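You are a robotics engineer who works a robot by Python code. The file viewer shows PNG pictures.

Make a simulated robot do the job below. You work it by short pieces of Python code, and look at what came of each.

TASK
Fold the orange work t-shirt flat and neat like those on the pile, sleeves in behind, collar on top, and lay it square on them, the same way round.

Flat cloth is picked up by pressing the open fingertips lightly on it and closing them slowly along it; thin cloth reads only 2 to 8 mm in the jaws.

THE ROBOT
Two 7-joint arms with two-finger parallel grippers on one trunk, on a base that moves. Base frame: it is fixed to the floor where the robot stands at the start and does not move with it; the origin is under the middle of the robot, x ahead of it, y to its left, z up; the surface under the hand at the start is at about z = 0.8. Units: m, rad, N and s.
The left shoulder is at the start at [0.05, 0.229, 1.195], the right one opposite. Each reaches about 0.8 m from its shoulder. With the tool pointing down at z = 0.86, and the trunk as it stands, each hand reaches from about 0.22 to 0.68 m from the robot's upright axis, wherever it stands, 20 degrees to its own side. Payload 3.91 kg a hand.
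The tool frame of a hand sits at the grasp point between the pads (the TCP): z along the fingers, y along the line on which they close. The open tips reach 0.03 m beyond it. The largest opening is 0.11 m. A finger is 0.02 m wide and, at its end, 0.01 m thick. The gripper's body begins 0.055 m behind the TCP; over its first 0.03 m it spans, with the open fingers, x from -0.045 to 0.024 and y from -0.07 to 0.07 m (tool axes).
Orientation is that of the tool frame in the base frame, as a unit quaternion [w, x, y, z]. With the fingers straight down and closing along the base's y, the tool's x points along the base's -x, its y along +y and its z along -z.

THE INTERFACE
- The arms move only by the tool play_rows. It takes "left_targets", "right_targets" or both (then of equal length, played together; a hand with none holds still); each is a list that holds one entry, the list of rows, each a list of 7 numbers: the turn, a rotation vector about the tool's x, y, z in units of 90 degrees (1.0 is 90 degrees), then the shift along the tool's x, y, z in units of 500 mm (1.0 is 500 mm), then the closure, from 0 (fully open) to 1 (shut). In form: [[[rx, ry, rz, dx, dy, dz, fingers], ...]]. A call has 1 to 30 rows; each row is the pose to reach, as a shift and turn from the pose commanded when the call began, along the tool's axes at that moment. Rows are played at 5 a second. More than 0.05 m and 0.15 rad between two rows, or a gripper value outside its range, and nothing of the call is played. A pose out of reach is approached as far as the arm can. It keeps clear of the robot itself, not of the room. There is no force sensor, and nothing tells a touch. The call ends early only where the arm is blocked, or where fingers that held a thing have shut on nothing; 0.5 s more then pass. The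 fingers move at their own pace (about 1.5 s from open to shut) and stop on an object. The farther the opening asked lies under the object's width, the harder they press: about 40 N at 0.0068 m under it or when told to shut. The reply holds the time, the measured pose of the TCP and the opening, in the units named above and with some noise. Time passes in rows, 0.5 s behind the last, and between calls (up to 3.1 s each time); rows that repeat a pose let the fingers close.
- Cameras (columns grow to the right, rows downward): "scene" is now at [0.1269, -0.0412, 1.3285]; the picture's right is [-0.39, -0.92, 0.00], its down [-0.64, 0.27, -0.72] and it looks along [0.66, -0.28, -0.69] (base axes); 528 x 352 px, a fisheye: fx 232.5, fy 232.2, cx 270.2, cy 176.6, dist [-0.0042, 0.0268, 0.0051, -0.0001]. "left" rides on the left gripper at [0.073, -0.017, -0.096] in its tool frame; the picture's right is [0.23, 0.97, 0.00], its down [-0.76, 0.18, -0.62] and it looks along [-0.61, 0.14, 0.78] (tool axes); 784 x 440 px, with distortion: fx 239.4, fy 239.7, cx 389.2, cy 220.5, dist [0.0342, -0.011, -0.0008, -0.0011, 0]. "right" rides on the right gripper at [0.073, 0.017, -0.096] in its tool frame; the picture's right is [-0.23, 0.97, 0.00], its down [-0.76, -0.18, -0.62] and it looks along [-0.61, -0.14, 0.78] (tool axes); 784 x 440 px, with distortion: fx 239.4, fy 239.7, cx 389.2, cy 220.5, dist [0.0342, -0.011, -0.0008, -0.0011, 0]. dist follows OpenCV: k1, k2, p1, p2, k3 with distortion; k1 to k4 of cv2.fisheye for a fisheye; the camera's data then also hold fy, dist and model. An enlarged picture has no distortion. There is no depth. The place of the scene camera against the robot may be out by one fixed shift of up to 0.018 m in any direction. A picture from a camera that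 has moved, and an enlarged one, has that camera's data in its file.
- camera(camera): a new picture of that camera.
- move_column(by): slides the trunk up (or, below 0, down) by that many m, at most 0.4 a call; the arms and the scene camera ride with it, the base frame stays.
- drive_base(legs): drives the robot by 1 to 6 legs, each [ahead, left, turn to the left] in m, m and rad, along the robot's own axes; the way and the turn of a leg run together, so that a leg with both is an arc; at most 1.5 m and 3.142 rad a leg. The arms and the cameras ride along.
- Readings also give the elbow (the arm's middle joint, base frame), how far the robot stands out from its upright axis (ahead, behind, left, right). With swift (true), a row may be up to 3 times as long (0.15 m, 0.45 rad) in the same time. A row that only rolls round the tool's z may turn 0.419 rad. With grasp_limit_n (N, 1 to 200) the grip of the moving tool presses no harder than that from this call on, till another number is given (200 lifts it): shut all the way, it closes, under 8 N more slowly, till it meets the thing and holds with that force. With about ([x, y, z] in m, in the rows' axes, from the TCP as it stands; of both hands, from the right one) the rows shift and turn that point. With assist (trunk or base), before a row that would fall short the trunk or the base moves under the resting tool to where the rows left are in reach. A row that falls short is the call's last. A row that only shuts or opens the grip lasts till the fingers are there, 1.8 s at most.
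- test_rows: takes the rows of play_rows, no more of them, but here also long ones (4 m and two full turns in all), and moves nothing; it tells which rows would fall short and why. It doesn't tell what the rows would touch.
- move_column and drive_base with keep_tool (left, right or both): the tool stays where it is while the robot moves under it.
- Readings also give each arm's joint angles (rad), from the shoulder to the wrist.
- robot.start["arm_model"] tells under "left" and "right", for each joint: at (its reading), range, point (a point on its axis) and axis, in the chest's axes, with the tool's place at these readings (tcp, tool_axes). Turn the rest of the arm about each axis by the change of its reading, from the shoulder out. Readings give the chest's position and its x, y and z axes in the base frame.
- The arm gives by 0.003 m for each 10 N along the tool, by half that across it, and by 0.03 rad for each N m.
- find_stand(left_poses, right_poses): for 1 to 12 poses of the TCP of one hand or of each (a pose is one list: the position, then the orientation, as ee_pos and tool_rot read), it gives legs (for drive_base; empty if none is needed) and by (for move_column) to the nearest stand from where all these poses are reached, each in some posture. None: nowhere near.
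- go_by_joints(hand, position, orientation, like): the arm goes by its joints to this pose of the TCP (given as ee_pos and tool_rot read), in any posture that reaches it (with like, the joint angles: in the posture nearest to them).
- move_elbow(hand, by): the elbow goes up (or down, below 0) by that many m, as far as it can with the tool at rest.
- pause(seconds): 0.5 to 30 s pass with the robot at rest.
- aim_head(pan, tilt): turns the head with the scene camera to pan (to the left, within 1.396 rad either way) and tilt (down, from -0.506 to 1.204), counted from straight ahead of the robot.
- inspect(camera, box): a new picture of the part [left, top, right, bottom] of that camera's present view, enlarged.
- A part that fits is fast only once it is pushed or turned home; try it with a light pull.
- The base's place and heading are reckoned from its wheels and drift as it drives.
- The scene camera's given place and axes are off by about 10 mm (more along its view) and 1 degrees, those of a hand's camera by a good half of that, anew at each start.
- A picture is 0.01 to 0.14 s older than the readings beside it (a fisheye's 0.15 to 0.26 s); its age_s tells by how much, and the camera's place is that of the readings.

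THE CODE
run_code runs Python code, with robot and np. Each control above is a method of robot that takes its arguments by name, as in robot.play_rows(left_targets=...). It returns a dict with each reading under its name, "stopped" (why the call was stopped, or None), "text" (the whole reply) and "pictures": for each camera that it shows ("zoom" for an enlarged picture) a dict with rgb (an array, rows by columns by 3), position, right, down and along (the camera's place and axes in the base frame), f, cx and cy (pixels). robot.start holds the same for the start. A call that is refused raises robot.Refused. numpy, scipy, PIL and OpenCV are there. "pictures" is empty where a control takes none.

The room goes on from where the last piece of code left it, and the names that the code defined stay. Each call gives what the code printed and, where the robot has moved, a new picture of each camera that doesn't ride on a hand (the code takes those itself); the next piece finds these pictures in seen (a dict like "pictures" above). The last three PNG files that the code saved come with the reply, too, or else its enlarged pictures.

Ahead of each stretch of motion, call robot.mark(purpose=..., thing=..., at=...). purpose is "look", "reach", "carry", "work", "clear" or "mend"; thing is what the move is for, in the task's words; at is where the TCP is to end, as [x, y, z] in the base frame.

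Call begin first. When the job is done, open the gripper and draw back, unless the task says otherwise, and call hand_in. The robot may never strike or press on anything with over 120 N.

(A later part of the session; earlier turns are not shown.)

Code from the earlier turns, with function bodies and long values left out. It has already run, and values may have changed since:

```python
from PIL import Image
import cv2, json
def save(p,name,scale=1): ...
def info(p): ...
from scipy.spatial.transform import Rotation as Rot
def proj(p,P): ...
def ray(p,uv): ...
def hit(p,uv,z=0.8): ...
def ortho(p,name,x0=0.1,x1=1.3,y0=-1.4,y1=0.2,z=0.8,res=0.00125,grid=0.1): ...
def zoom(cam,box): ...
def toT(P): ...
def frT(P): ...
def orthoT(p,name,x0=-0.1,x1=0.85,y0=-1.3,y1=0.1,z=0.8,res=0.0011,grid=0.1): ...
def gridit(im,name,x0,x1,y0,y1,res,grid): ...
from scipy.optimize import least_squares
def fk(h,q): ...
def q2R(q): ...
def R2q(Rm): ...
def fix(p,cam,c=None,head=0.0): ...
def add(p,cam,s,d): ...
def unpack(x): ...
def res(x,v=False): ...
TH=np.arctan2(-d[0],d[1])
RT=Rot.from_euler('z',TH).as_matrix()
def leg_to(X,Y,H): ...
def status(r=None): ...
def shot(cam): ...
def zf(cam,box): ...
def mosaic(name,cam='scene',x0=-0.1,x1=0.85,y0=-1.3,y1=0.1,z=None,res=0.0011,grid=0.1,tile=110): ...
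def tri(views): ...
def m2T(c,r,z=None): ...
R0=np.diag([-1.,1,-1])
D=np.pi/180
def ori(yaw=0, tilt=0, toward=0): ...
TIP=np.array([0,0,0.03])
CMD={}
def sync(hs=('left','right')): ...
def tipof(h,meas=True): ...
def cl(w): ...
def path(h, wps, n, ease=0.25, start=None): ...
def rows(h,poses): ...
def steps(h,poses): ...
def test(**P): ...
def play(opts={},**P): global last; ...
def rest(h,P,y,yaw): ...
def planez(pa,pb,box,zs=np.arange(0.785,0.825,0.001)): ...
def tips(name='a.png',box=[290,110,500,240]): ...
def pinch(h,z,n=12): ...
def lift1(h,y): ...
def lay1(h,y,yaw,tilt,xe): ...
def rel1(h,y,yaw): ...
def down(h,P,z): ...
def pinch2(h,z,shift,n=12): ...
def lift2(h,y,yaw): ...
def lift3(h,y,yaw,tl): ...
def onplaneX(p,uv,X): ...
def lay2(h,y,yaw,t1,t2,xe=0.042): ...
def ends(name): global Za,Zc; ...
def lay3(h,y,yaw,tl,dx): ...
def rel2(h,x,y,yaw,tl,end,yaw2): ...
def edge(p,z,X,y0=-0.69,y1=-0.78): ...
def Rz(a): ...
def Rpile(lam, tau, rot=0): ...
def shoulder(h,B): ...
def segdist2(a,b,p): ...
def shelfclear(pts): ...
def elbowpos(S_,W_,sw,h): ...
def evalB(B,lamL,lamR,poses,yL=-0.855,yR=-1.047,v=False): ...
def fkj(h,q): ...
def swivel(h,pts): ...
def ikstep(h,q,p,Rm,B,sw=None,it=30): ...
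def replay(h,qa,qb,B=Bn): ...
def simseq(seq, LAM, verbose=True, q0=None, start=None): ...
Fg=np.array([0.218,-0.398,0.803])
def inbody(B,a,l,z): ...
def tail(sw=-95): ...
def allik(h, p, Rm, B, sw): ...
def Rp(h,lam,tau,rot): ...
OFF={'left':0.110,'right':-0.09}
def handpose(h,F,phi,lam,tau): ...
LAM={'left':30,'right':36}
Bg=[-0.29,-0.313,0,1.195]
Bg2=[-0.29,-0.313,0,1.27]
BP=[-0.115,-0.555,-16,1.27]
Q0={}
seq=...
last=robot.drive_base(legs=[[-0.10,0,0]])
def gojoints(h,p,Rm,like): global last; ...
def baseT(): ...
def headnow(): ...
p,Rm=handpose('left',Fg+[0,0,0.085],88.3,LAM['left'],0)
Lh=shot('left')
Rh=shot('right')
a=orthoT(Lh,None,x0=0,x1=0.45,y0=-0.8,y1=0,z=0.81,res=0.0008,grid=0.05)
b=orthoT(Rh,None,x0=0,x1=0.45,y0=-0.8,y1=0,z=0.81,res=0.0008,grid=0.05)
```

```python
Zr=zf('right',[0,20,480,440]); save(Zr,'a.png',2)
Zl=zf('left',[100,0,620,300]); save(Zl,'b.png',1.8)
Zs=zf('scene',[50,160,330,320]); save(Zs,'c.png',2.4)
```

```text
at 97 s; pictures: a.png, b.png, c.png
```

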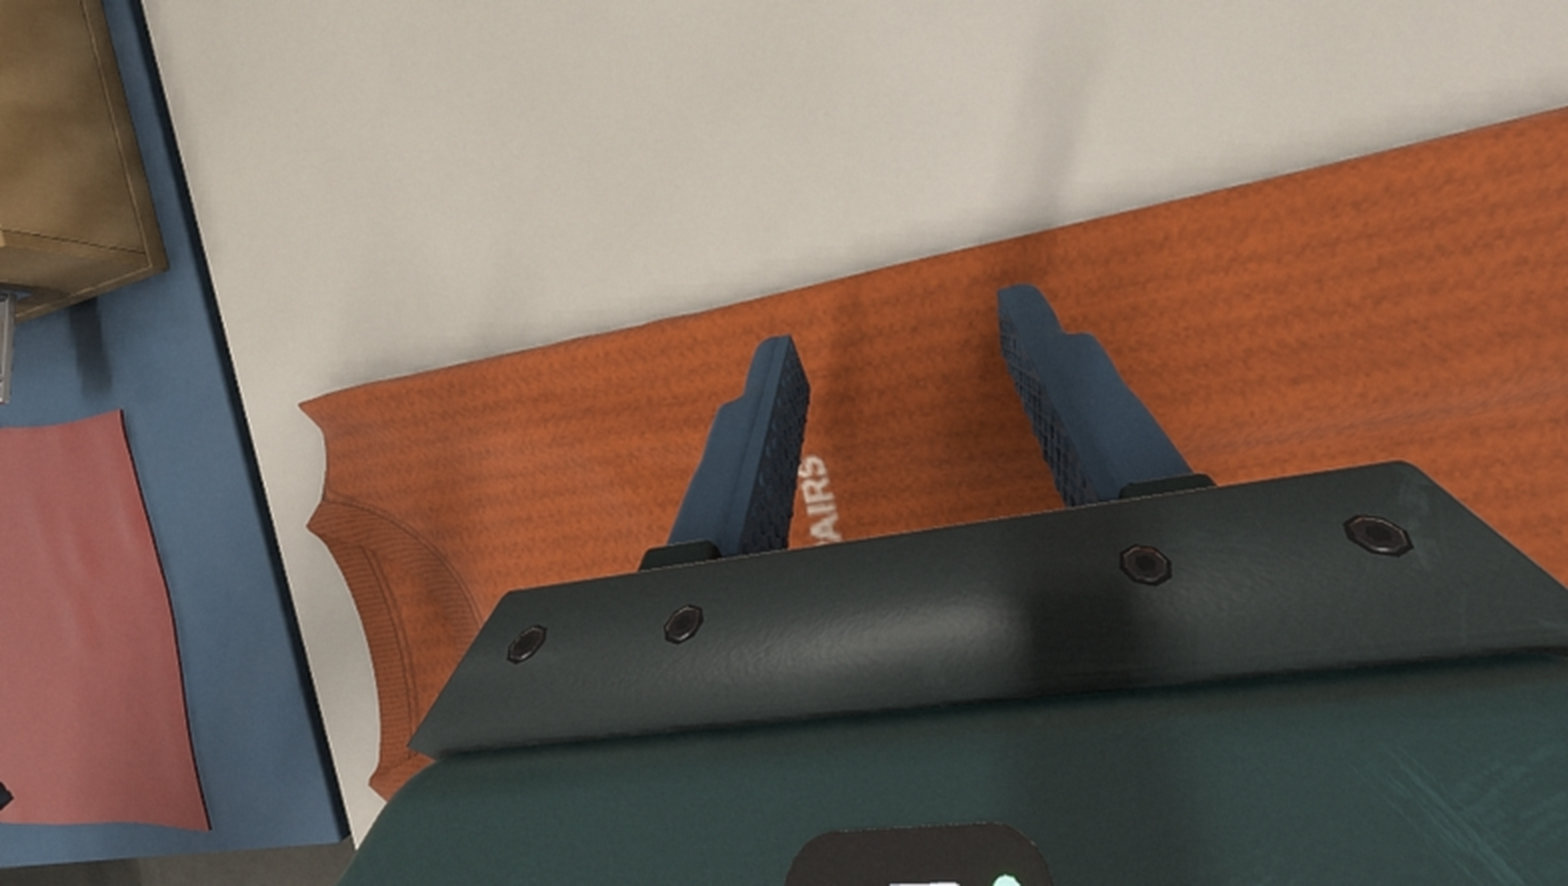

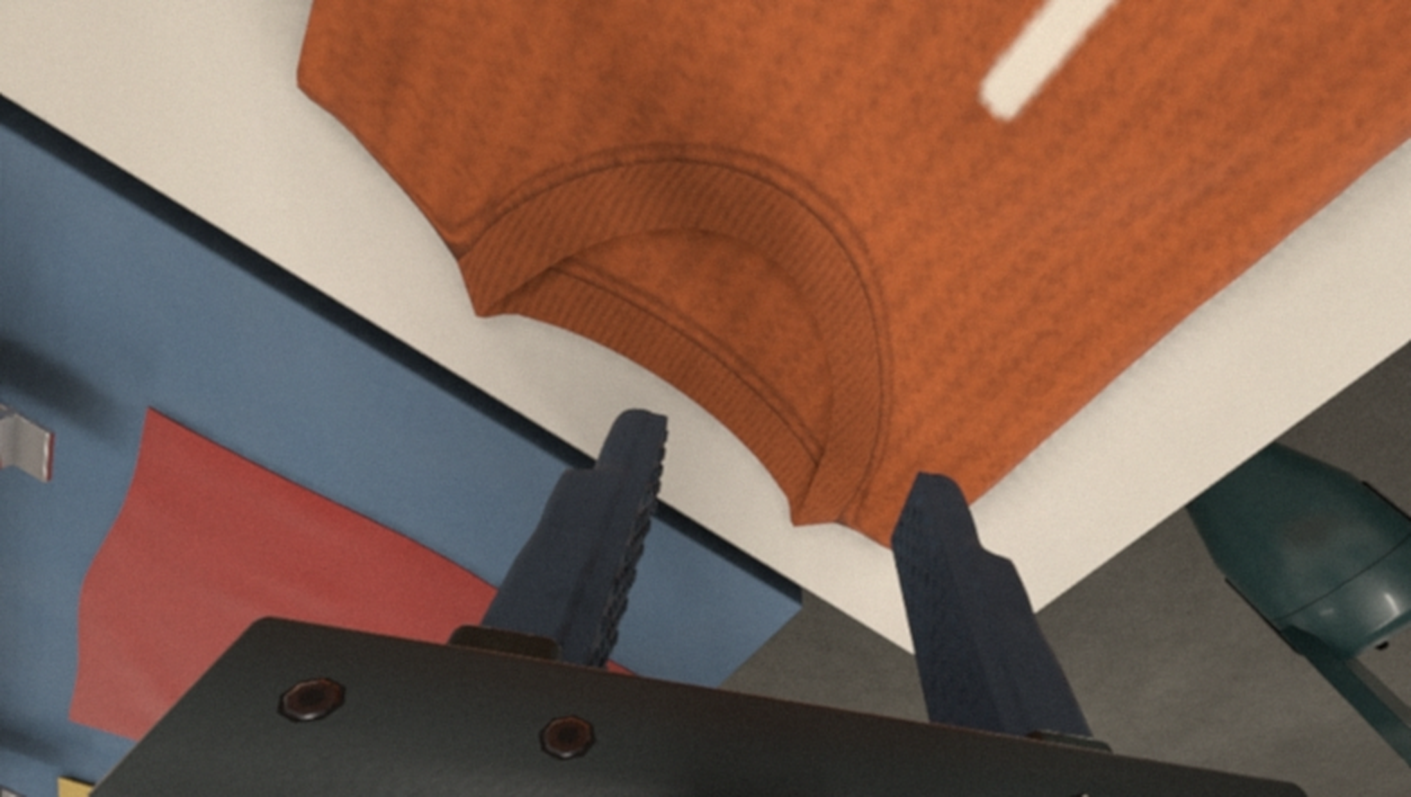

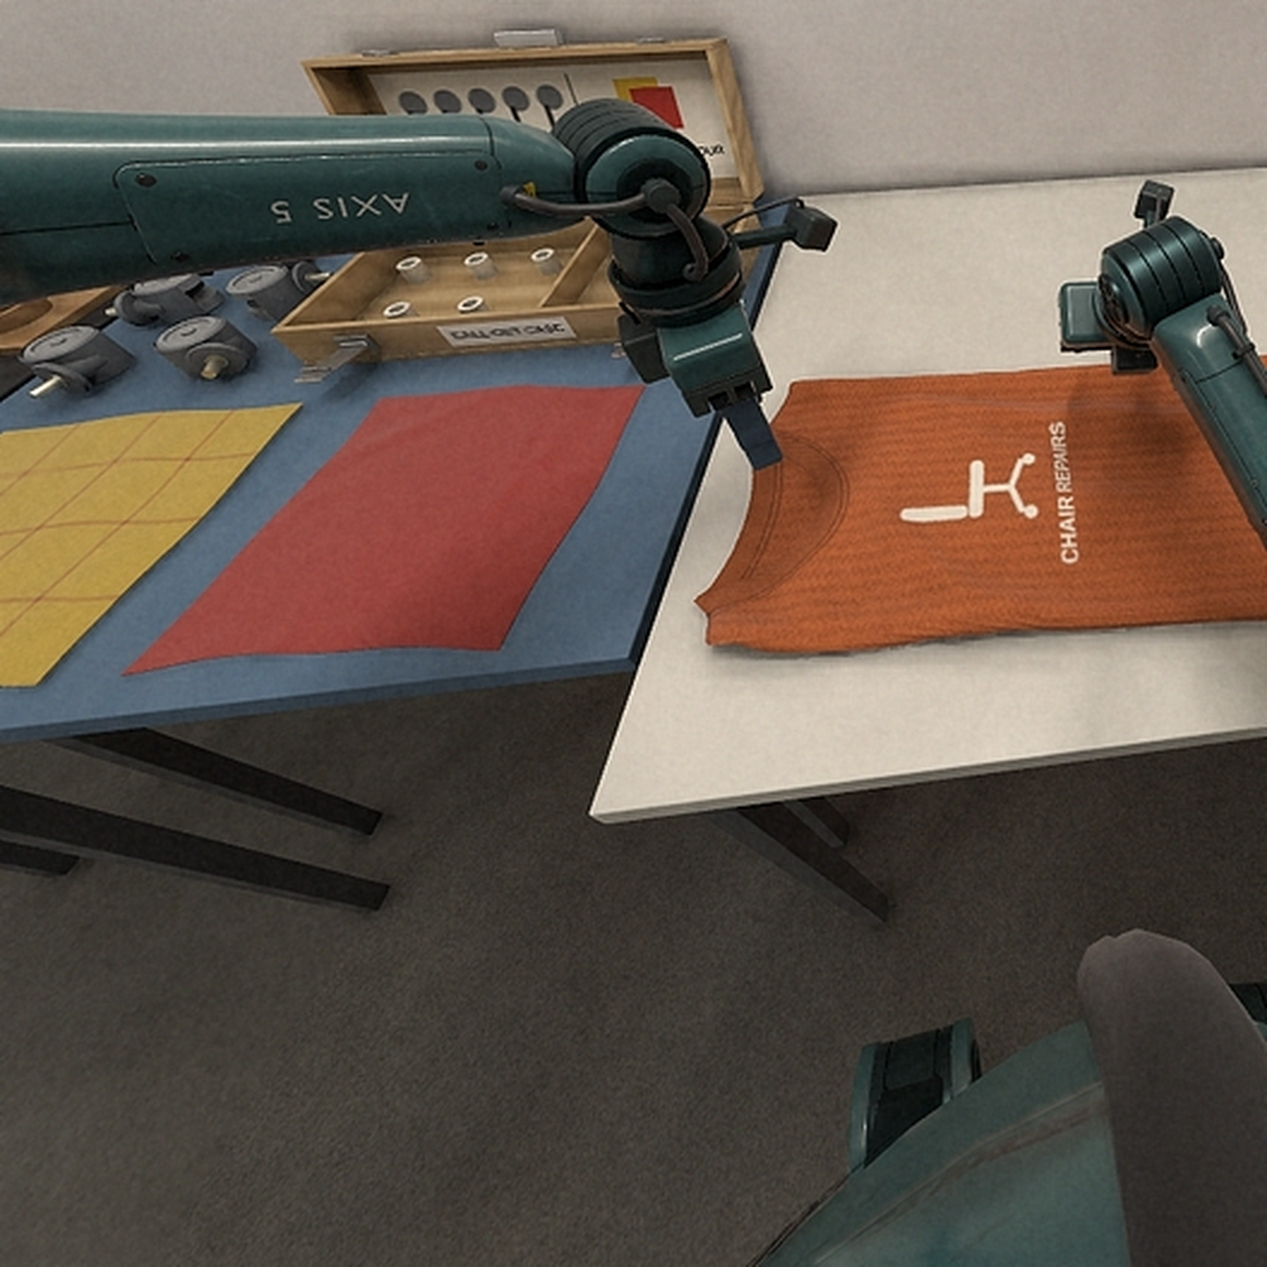

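```python
pp=dict(shF=((300,403),(299,85),(791,382)),neckN=((370,784),(794,525),(695,600)),redFR=((121,409),(148,407),(644,385)),blueC=((340,841),(801,601),(630,658)))
P3=[];UV=[]
for k,(a,b,c) in pp.items():
    X,e=tri([(Zl,np.array(b)/1.8),(Zs,np.array(c)/2.4)]); print(k,X,e,'right sees',toT(hit(Zr,np.array(a)/2,X[2])[0])); P3.append(X); UV.append(np.array(a)/2)
zb=P3[2][2]
P3.append(toT(hit(Zs,np.array([500,650])/2.4,zb)[0])); UV.append(np.array([210,830])/2)
P3.append(toT(hit(Zl,np.array([481,317])/1.8,0.809)[0])); UV.append(np.array([307,526])/2)
P3.append(toT(hit(Zs,np.array([1056,422])/2.4,0.813)[0])); UV.append(np.array([812,456])/2)
P3=np.array(P3);UV=np.array(UV); print(P3)
edge_pts=np.array([[146,0],[360,840]])/2
def camadj(p,x):
    q=dict(p); Rm=RT@cv2.Rodrigues(np.array(x[:3]))[0]@RT.T
    for k in ('right','down','along'): q[k]=Rm@np.array(p[k])
    q['position']=np.array(p['position'])+RT@x[3:]; return q
f=lambda x:np.r_[(proj(camadj(Zr,x),frT(P3))-UV).ravel()/1.5,(toT(hit(camadj(Zr,x),edge_pts,0.803))[:,1]+0.001)/0.003,x[:3]/0.03,x[3:]/0.01]
s=least_squares(f,np.zeros(6)); print('rot deg',s.x[:3]/D,'shift',s.x[3:],f(s.x)); print('sd',np.sqrt(np.diag(np.linalg.inv(s.jac.T@s.jac))))
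```

```text
shF [ 0.345 -0.07   0.837] [2.5, 0.5] right sees [ 0.346 -0.12   0.837]
neckN [ 0.136 -0.03   0.814] [1.6, 0.7] right sees [ 0.143 -0.07   0.814]
redFR [0.379 0.09  0.815] [1.3, 0.4] right sees [0.375 0.031 0.815]
blueC [0.1   0.01  0.805] [1.0, 0.6] right sees [ 0.106 -0.027  0.805]
[[ 0.345 -0.07   0.837]
 [ 0.136 -0.03   0.814]
 [ 0.379  0.09   0.815]
 [ 0.1    0.01   0.805]
 [ 0.111  0.102  0.815]
 [ 0.286 -0.026  0.809]
 [ 0.285 -0.332  0.813]]
rot deg [1.693 0.83  2.104] shift [0.018 0.016 0.001] [-4.99   5.905 -1.058 -0.714 -2.071  0.007  1.664 -3.651 -1.539  0.475  1.899  1.305  1.348 -2.837  5.153  1.387  0.985  0.483  1.224  1.779  1.633
  0.106]
sd [0.007 0.004 0.004 0.002 0.002 0.003]
at 97 s; pictures: none, as the robot has not moved
```

```python
Lold=dict(Lh); Lold['position']=np.array(Lh['position'])+RT@[0.1033,0.0002,0.0003]
for k,a,b in (('shF',(489,176),(299,85)),('neckF',(540,263),(481,317)),('back',(808,184),(990,112)),('redFR',(369,302),(148,407))):
    print(k,tri([(Lold,(np.array(a)+0.5)/1.5-0.5),(Zl,(np.array(b)+0.5)/1.8-0.5)]))
save(zf('right',[40,160,220,430]),'a.png',2)
```

```text
shF (array([ 0.353, -0.063,  0.821]), [0.5, 1.0])
neckF (array([ 0.288, -0.021,  0.799]), [0.2, 0.3])
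back (array([ 0.186, -0.186,  0.816]), [0.8, 1.5])
redFR (array([0.384, 0.099, 0.805]), [0.0, 0.0])
at 97 s; pictures: a.png
```

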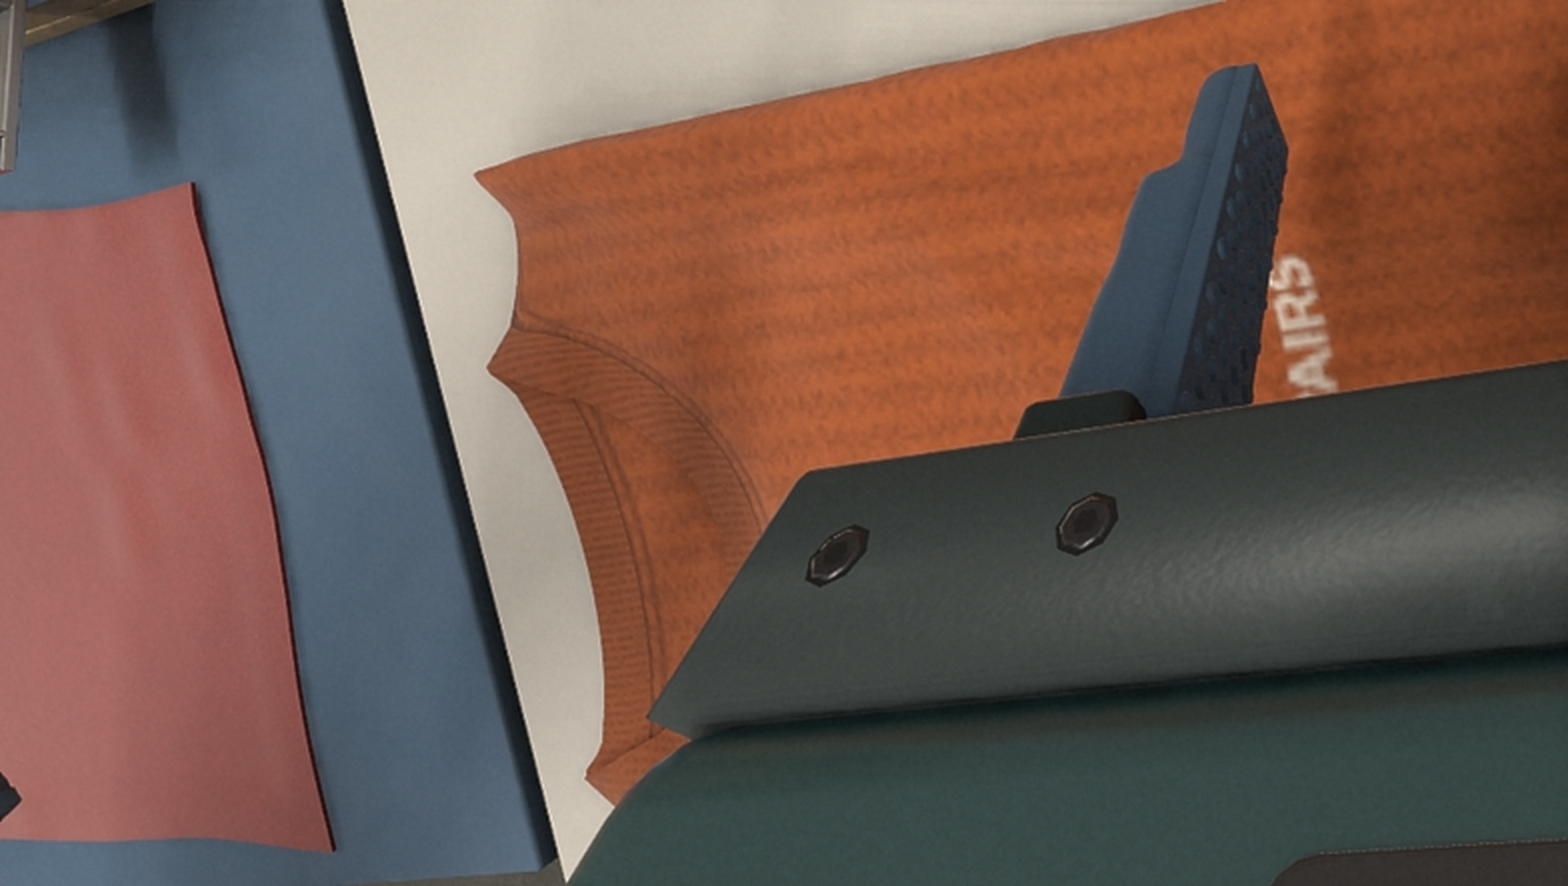

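```python
P3[0]=[0.353,-0.063,0.823]; P3[2]=[0.383,0.097,0.806]; P3[3]=toT(hit(Zl,np.array([801,601])/1.8,0.801)[0]); P3[4]=toT(hit(Zs,np.array([500,650])/2.4,0.807)[0]); P3[5]=[0.288,-0.025,0.805]; P3[6]=toT(hit(Zs,np.array([1056,422])/2.4,0.815)[0])
s=least_squares(f,np.zeros(6),loss='soft_l1'); print('rot deg',s.x[:3]/D,'shift',s.x[3:],f(s.x))
done=False
for dy,dz,dx in ((0.08,0.11,0.0),(0.14,0.13,0.02),(0.2,0.13,0.04),(0.26,0.14,0.06)):
    p,Rm=handpose('left',Fg+[dx,dy,dz],88.3,LAM['left'],0)
    like=allik('left',p,Rm,[-0.295,-0.311,0,1.195],0)[0][1][0]
    try:
        gojoints('left',p,Rm,like); done=True; print('went',dy,dz); break
    except robot.Refused as e: print('refused',dy,e)
status()
```

```text
rot deg [1.416 0.7   1.294] shift [ 0.014  0.017 -0.   ] [-0.773  2.062 -2.412  1.672 -0.845  0.121  1.536 -1.32  -0.408 -1.347  1.881  1.203  0.066 -3.186  1.922 -0.003  0.824  0.407  0.753  1.369  1.664
 -0.025]
None
went 0.08 0.11
t 101.4 stopped None base [-0.296 -0.311  0.006] chest z 1.1968 out [0.61, 0.3, 0.35, 0.3]
left [0.0927, -0.3142, 0.939] z [ 0.5  -0.01 -0.87] x [-0.87  0.03 -0.5 ] w 0.0546 elbow [ 0.053 -0.019  1.15 ] q [1.428, 0.258, -1.768, 2.061, 0.827, -1.562, 1.834]
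right [0.2897, -0.4, 0.9123] z [ 0.59 -0.02 -0.81] x [ 0.81 -0.03  0.59] w 0.0554 elbow [-0.071 -0.511  0.941] q [0.536, -0.066, -0.382, 1.546, -0.119, -1.492, -2.724]
at 101 s; pictures: scene
```

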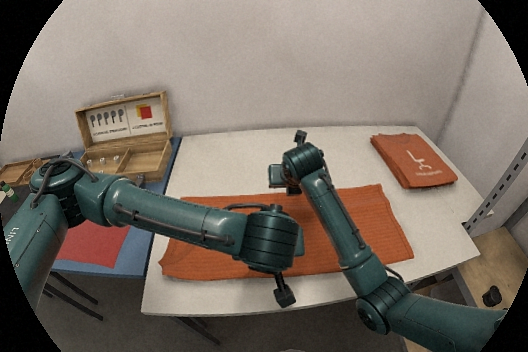

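```python
sync()
L1=shot('left'); R1=shot('right')
RgL=Rp('left',30,0,88.3); RgR=Rot.from_euler('xz',[-1.0,-0.7],degrees=True).as_matrix()@Rp('right',36,0,88.3)
PL=path('left',[(0.6,[0.106,-0.385,0.868],RgL,cl(0.07)),(1,[0.106,-0.394,0.838],RgL,cl(0.07))],8)
PR=path('right',[(1,[0.303,-0.408,0.838],RgR,cl(0.07))],8)
t=robot.test_rows(left_targets=[rows('left',PL)],right_targets=[rows('right',PR)]); print(t['text'])
if 'every row' in t['text']:
    play(left=PL,right=PR)
    L2=shot('left'); R2=shot('right')
    Image.fromarray(np.vstack([L1['rgb'],L2['rgb'],R2['rgb']])).save('a.png')
    save(zf('scene',[200,150,400,320]),'b.png',2)
```

```text
left hand would fall short: row 3, 4, 5 (row 3: the arm would meet the other arm; short by 0.023 m and 0.0 rad; the last pose is in reach with the trunk moved by 0.05 m; with assist the robot looks for a place from which the rows are in reach)
at 101 s; pictures: scene
```

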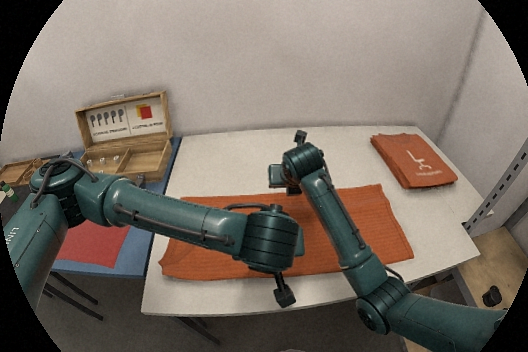

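```python
last=robot.move_elbow(hand='right',by=0.08); status(); sync()
PL=path('left',[(0.6,[0.106,-0.385,0.868],RgL,cl(0.07)),(1,[0.106,-0.394,0.838],RgL,cl(0.07))],8)
PR=path('right',[(1,[0.303,-0.408,0.838],RgR,cl(0.07))],8)
test(left=PL+down('left',PL,0.80),right=PR+down('right',PR,0.80))
t=robot.test_rows(left_targets=[rows('left',PL)],right_targets=[rows('right',PR)]); print(t['text'])
if 'every row' in t['text']:
    play(left=PL,right=PR)
    L2=shot('left'); R2=shot('right')
    Image.fromarray(np.vstack([L1['rgb'],L2['rgb'],R2['rgb']])).save('a.png')
    save(zf('scene',[200,150,400,320]),'b.png',2)
```

```text
t 102.8 stopped None base [-0.295 -0.311  0.006] chest z 1.1944 out [0.61, 0.3, 0.35, 0.39]
left [0.0927, -0.3143, 0.939] z [ 0.5  -0.01 -0.87] x [-0.87  0.03 -0.5 ] w 0.0546 elbow [ 0.053 -0.019  1.148] q [1.431, 0.26, -1.765, 2.065, 0.833, -1.566, 1.833]
right [0.29, -0.4003, 0.9123] z [ 0.59 -0.02 -0.81] x [ 0.81 -0.03  0.59] w 0.0554 elbow [-0.004 -0.631  1.02 ] q [0.906, 0.36, -1.047, 1.55, 0.412, -1.412, -2.154]
left max step (np.float64(0.024), 0.0)
right max step (np.float64(0.019), 0.003)
every row is in reach
every row is in reach
left tip [0.1057, -0.3947, 0.8382] err [-0.0003, -0.0007, 0.0002] w 0.0706 elbow [ 0.048 -0.103  1.099] q [1.276, -0.014, -1.852, 1.728, 0.717, -1.491, 1.864]
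right tip [0.3028, -0.408, 0.8372] err [-0.0002, 0.0, -0.0008] w 0.0704 elbow [-0.016 -0.631  1.003] q [0.84, 0.36, -1.089, 1.485, 0.344, -1.321, -2.129]
at 105 s; pictures: scene, a.png, b.png
```

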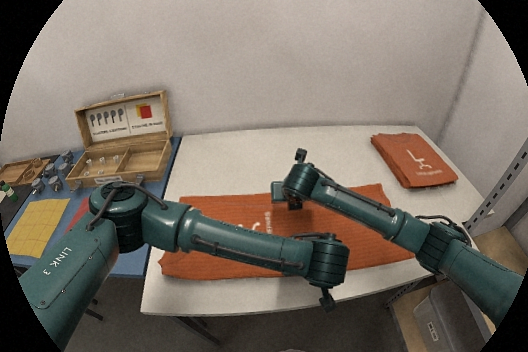

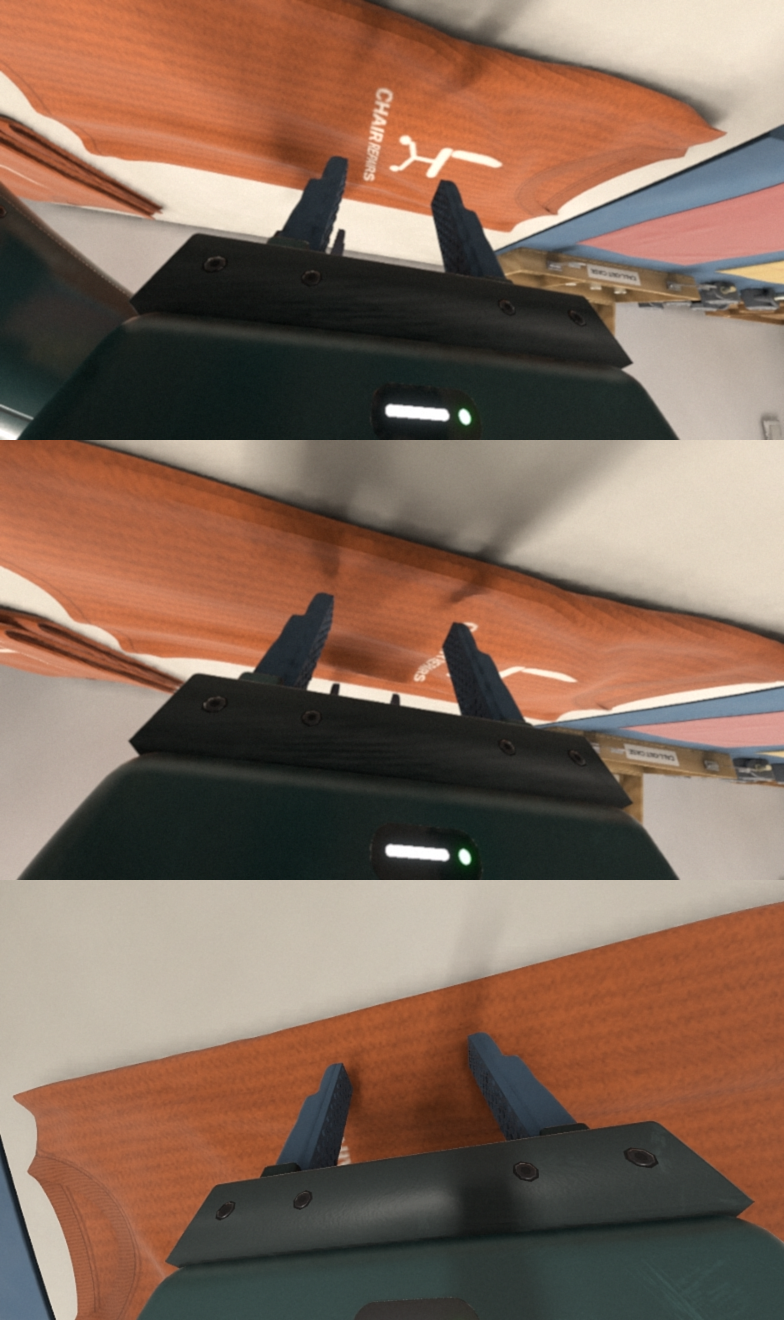

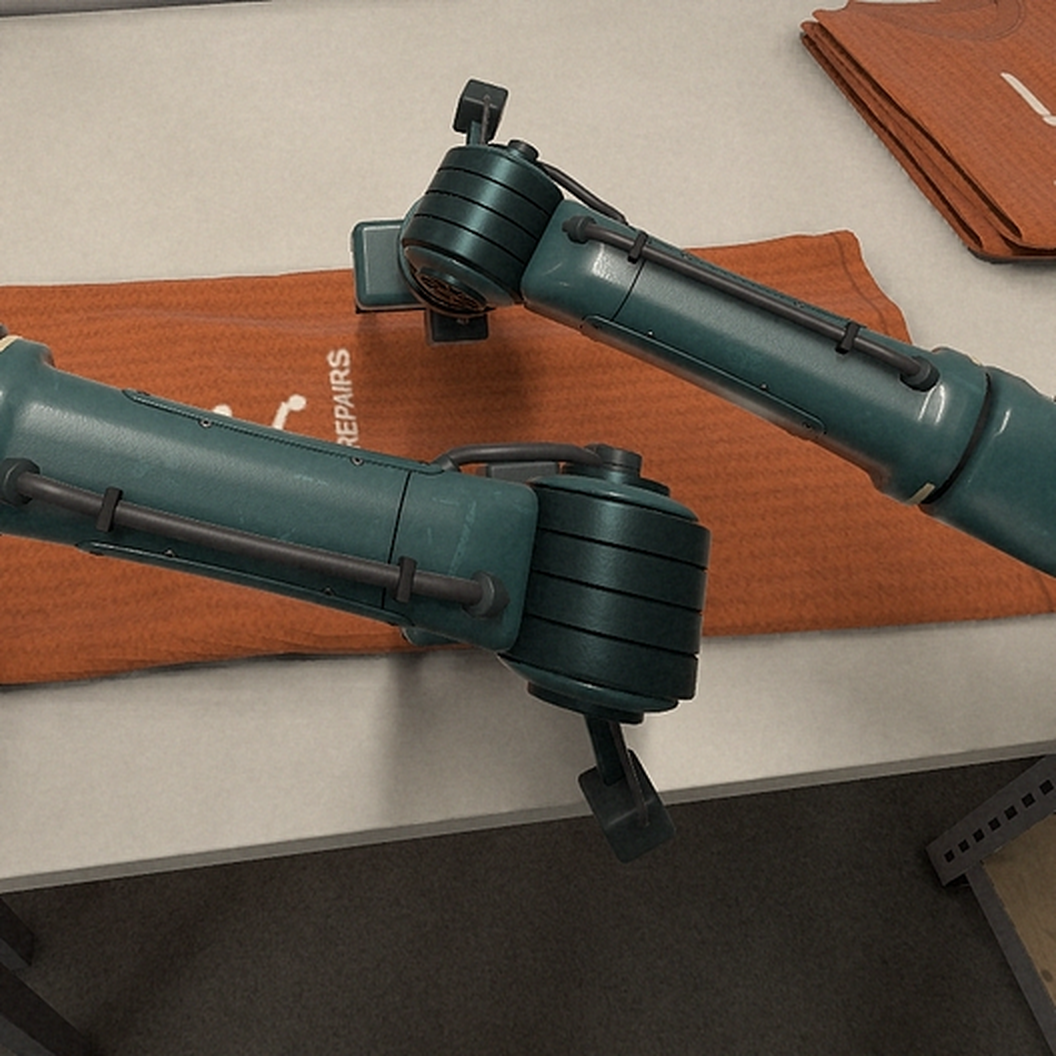

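```python
def tipsin(h,p,pts):
    d=ray(p,pts)@RT; o=toT(p['position']); ax=CMD[h][1][:,2]; u=d/(d@ax)[:,None]; dep=last[h+'_width']/np.linalg.norm(u[0]-u[1]); return o+u*dep
Zl=zf('left',[280,110,540,260]); Zr=zf('right',[280,110,540,300])
Image.fromarray(np.vstack([Zl['rgb'],Zr['rgb']])).resize((1176,1329)).save('a.png')
a=orthoT(L1,None,x0=0.05,x1=0.4,y0=-0.5,y1=-0.25,z=0.815,res=0.0005,grid=0.05); b=orthoT(R1,None,x0=0.05,x1=0.4,y0=-0.5,y1=-0.25,z=0.815,res=0.0005,grid=0.05);c=orthoT(R2,None,x0=0.05,x1=0.4,y0=-0.5,y1=-0.25,z=0.815,res=0.0005,grid=0.05)
Image.fromarray(np.hstack([a,b,c])).save('b.png')
print(tipsin('left',L2,[[333,156],[456,183]]),tipsin('right',R2,[[343,184],[468,157]]))
```

```text
[[ 0.09  -0.429  0.843]
 [ 0.092 -0.358  0.843]] [[ 0.305 -0.379  0.852]
 [ 0.302 -0.449  0.853]]
at 105 s; pictures: a.png, b.png
```

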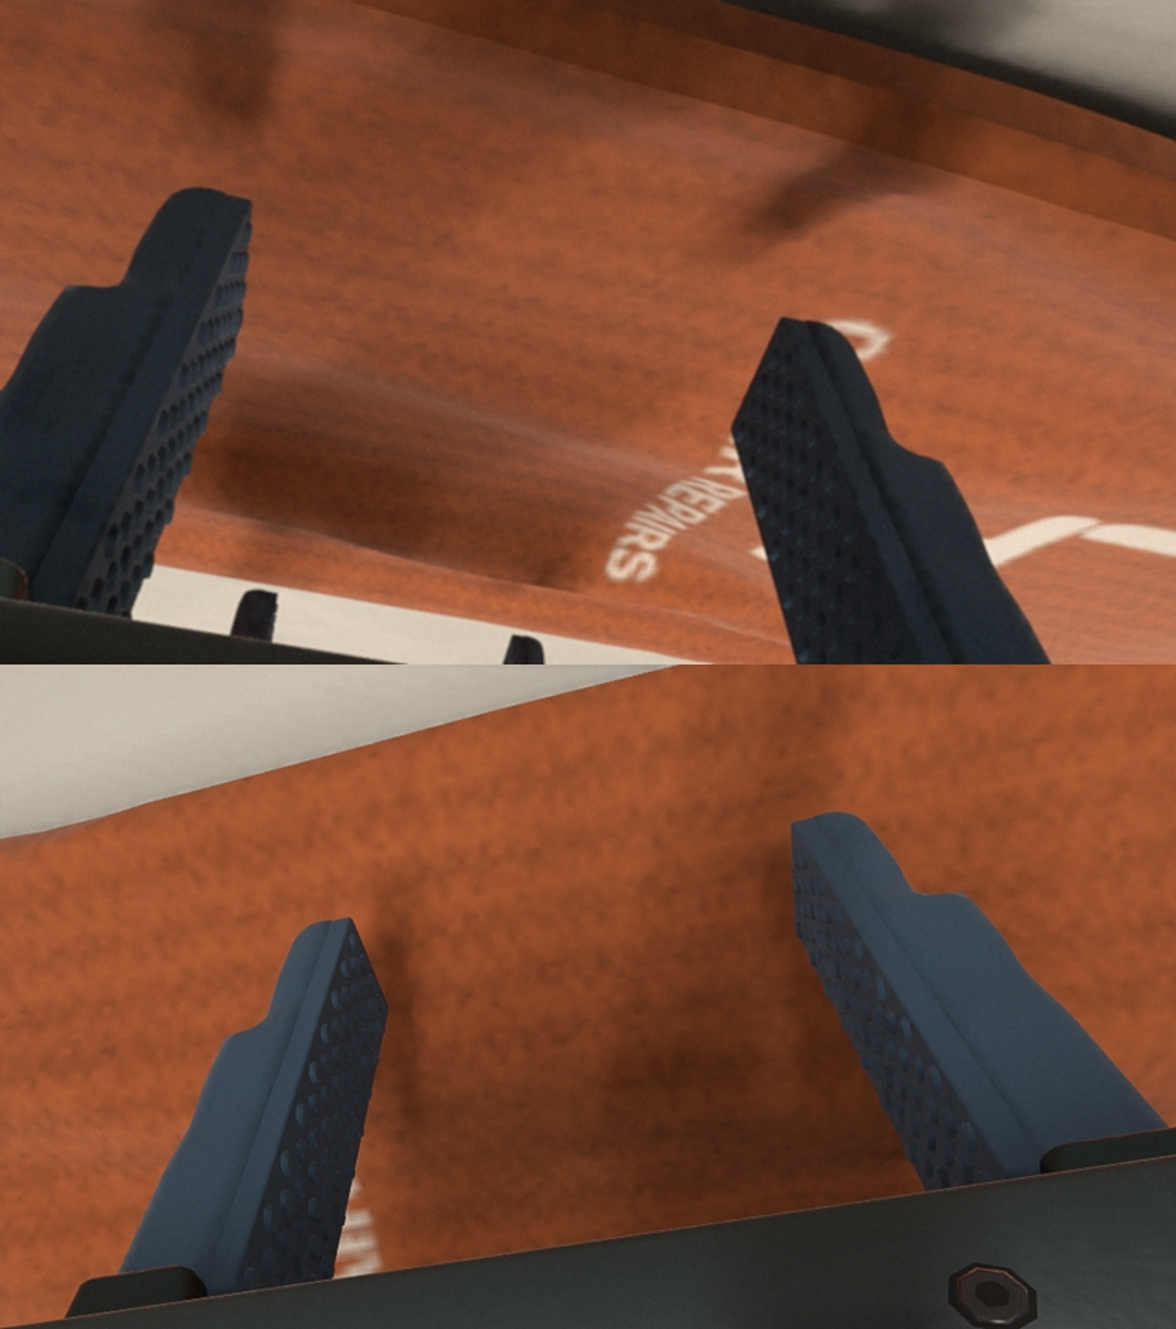

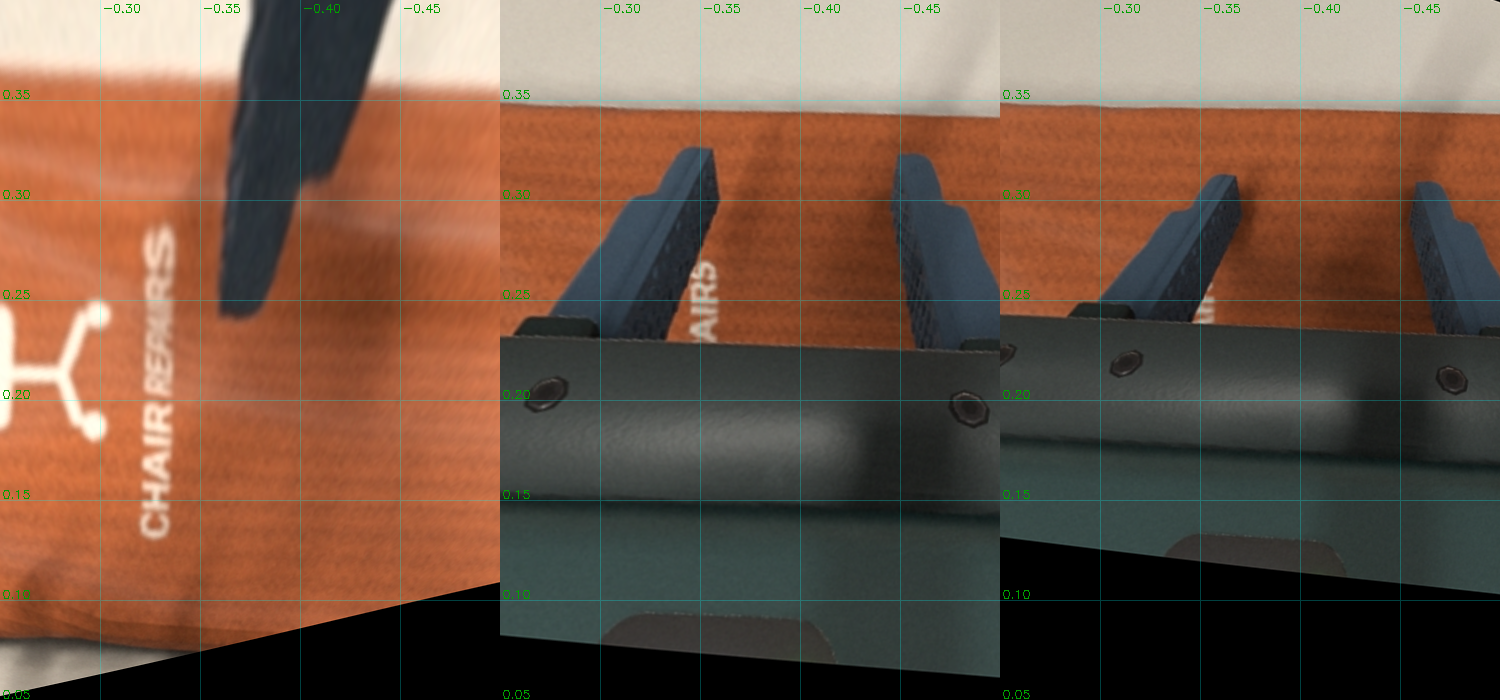

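```python
d=ray(Zl,np.array([[275,592],[512,637]])/1.5)@RT; o=toT(Zl['position']); u=d/d[:,:1]; print('right tips seen by left',o+u*(0.0704/np.linalg.norm(u[0]-u[1])))
robot.mark(purpose='work',thing='orange t-shirt: pinch the half-way line',at=frT([0.098,-0.393,0.835]).tolist())
play(left=path('left',[(1,[0.112,-0.3925,0.807],None,None)],5),right=path('right',[(1,[0.310,-0.4105,0.808],None,None)],5))
tips(box=[280,110,520,250])
```

```text
right tips seen by left [[ 0.285 -0.431  0.84 ]
 [ 0.285 -0.361  0.842]]
left tip [0.1115, -0.3928, 0.809] err [-0.0005, -0.0003, 0.002] w 0.0678 elbow [ 0.042 -0.104  1.083] q [1.223, -0.016, -1.888, 1.66, 0.661, -1.435, 1.854]
right tip [0.3098, -0.4105, 0.8102] err [-0.0002, -0.0, 0.0022] w 0.0675 elbow [-0.02  -0.625  0.998] q [0.819, 0.34, -1.107, 1.398, 0.321, -1.234, -2.131]
at 107 s; pictures: scene, a.png
```

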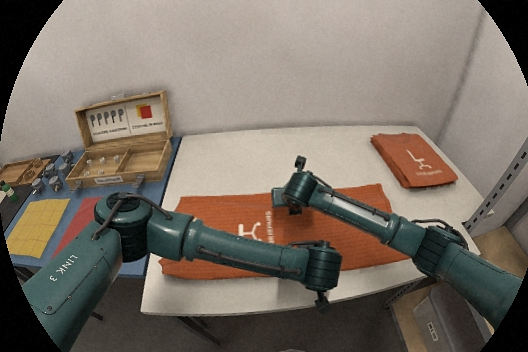

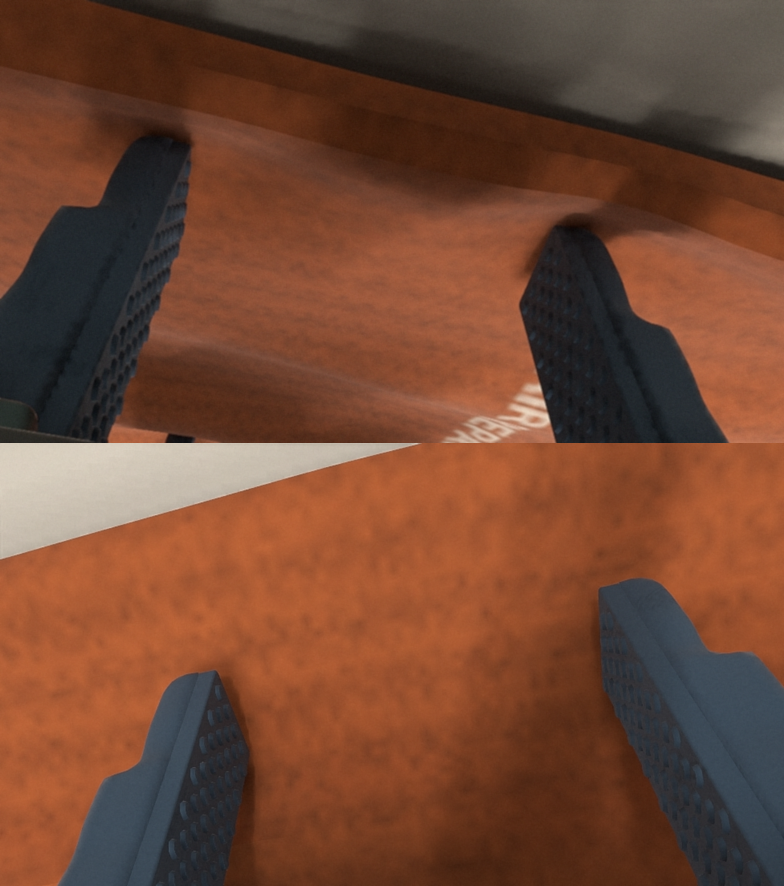

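```python
play(left=pinch('left',0.8062,13),right=pinch('right',0.8072,13))
tips(box=[200,40,600,265])
save(zf('scene',[140,130,440,330]),'b.png',2)
```

```text
left tip [0.1118, -0.3925, 0.8089] err [-0.0002, -0.0, 0.0027] w 0.007 elbow [ 0.042 -0.103  1.082] q [1.22, -0.012, -1.887, 1.662, 0.654, -1.433, 1.855]
right tip [0.3102, -0.4098, 0.8107] err [0.0002, 0.0007, 0.0035] w 0.0073 elbow [-0.02  -0.625  0.997] q [0.819, 0.34, -1.105, 1.396, 0.323, -1.23, -2.128]
at 116 s; pictures: scene, a.png, b.png
```

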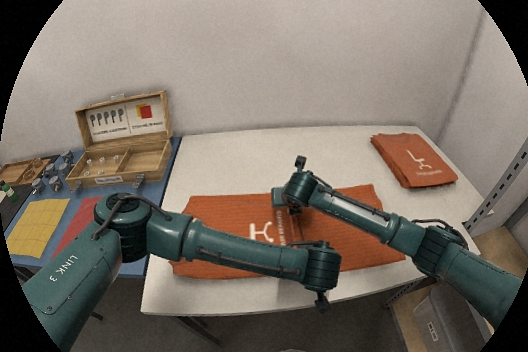

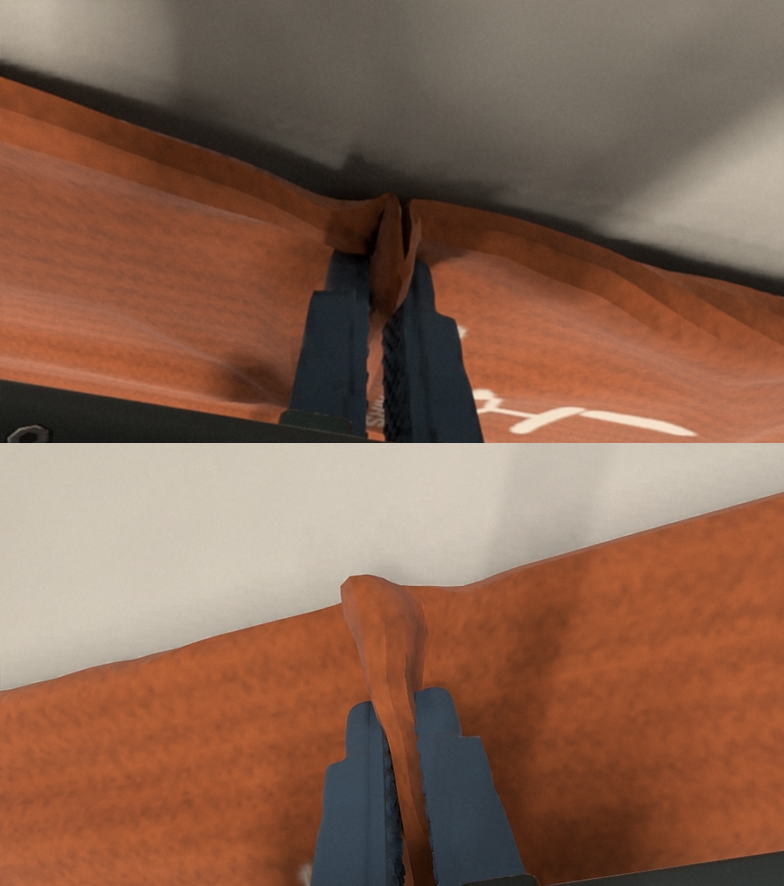

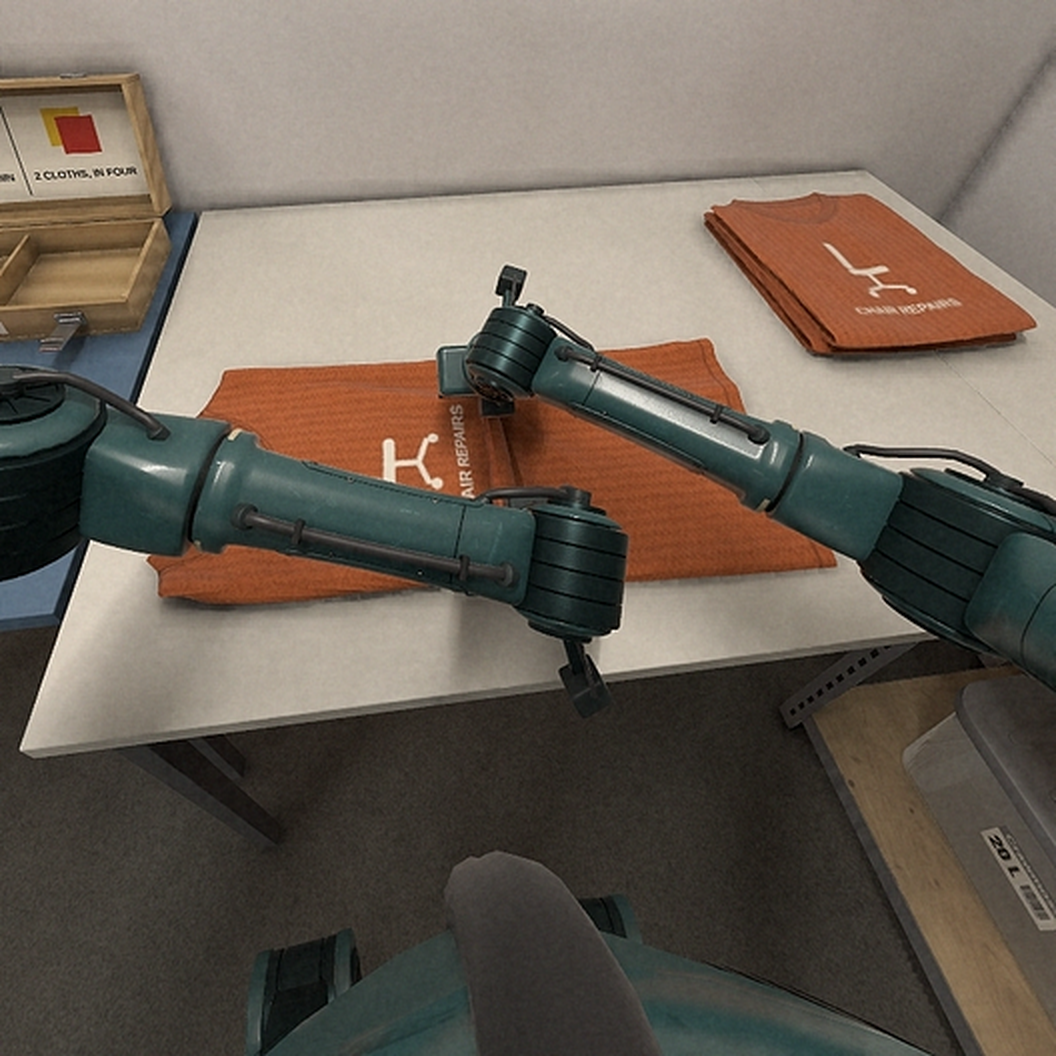

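```python
PH0=88.3; F0=np.array([0.218,-0.398,0.81])
HO={h:(Rz(PH0).T@(tipof(h)-F0)*[1,1,0],Rz(PH0).T@CMD[h][1]) for h in ('left','right')}; print({h:HO[h][0] for h in HO})
robot.mark(purpose='work',thing='orange t-shirt: fold in half by lifting its middle',at=frT([0.13,-0.393,1.2]).tolist())
last=robot.move_column(by=0.078); status(); sync()
Image.fromarray(np.vstack([shot('left')['rgb'],shot('right')['rgb']])).save('a.png')
save(zf('left',[200,0,600,225]),'b.png',1.6)
```

```text
{'left': array([ 0.002,  0.106, -0.   ]), 'right': array([-0.009, -0.092,  0.   ])}
t 117.7 stopped None base [-0.295 -0.311  0.006] chest z 1.2722 out [0.61, 0.3, 0.3, 0.38]
left [0.0971, -0.3923, 0.9097] z [ 0.5  -0.02 -0.87] x [-0.87  0.02 -0.5 ] w 0.007 elbow [ 0.043 -0.105  1.162] q [1.229, -0.017, -1.899, 1.658, 0.665, -1.421, 1.864]
right [0.2925, -0.4096, 0.9084] z [ 0.58 -0.04 -0.81] x [ 0.81 -0.02  0.58] w 0.0073 elbow [-0.021 -0.625  1.074] q [0.813, 0.337, -1.103, 1.391, 0.321, -1.23, -2.131]
at 118 s; pictures: scene, a.png, b.png
```

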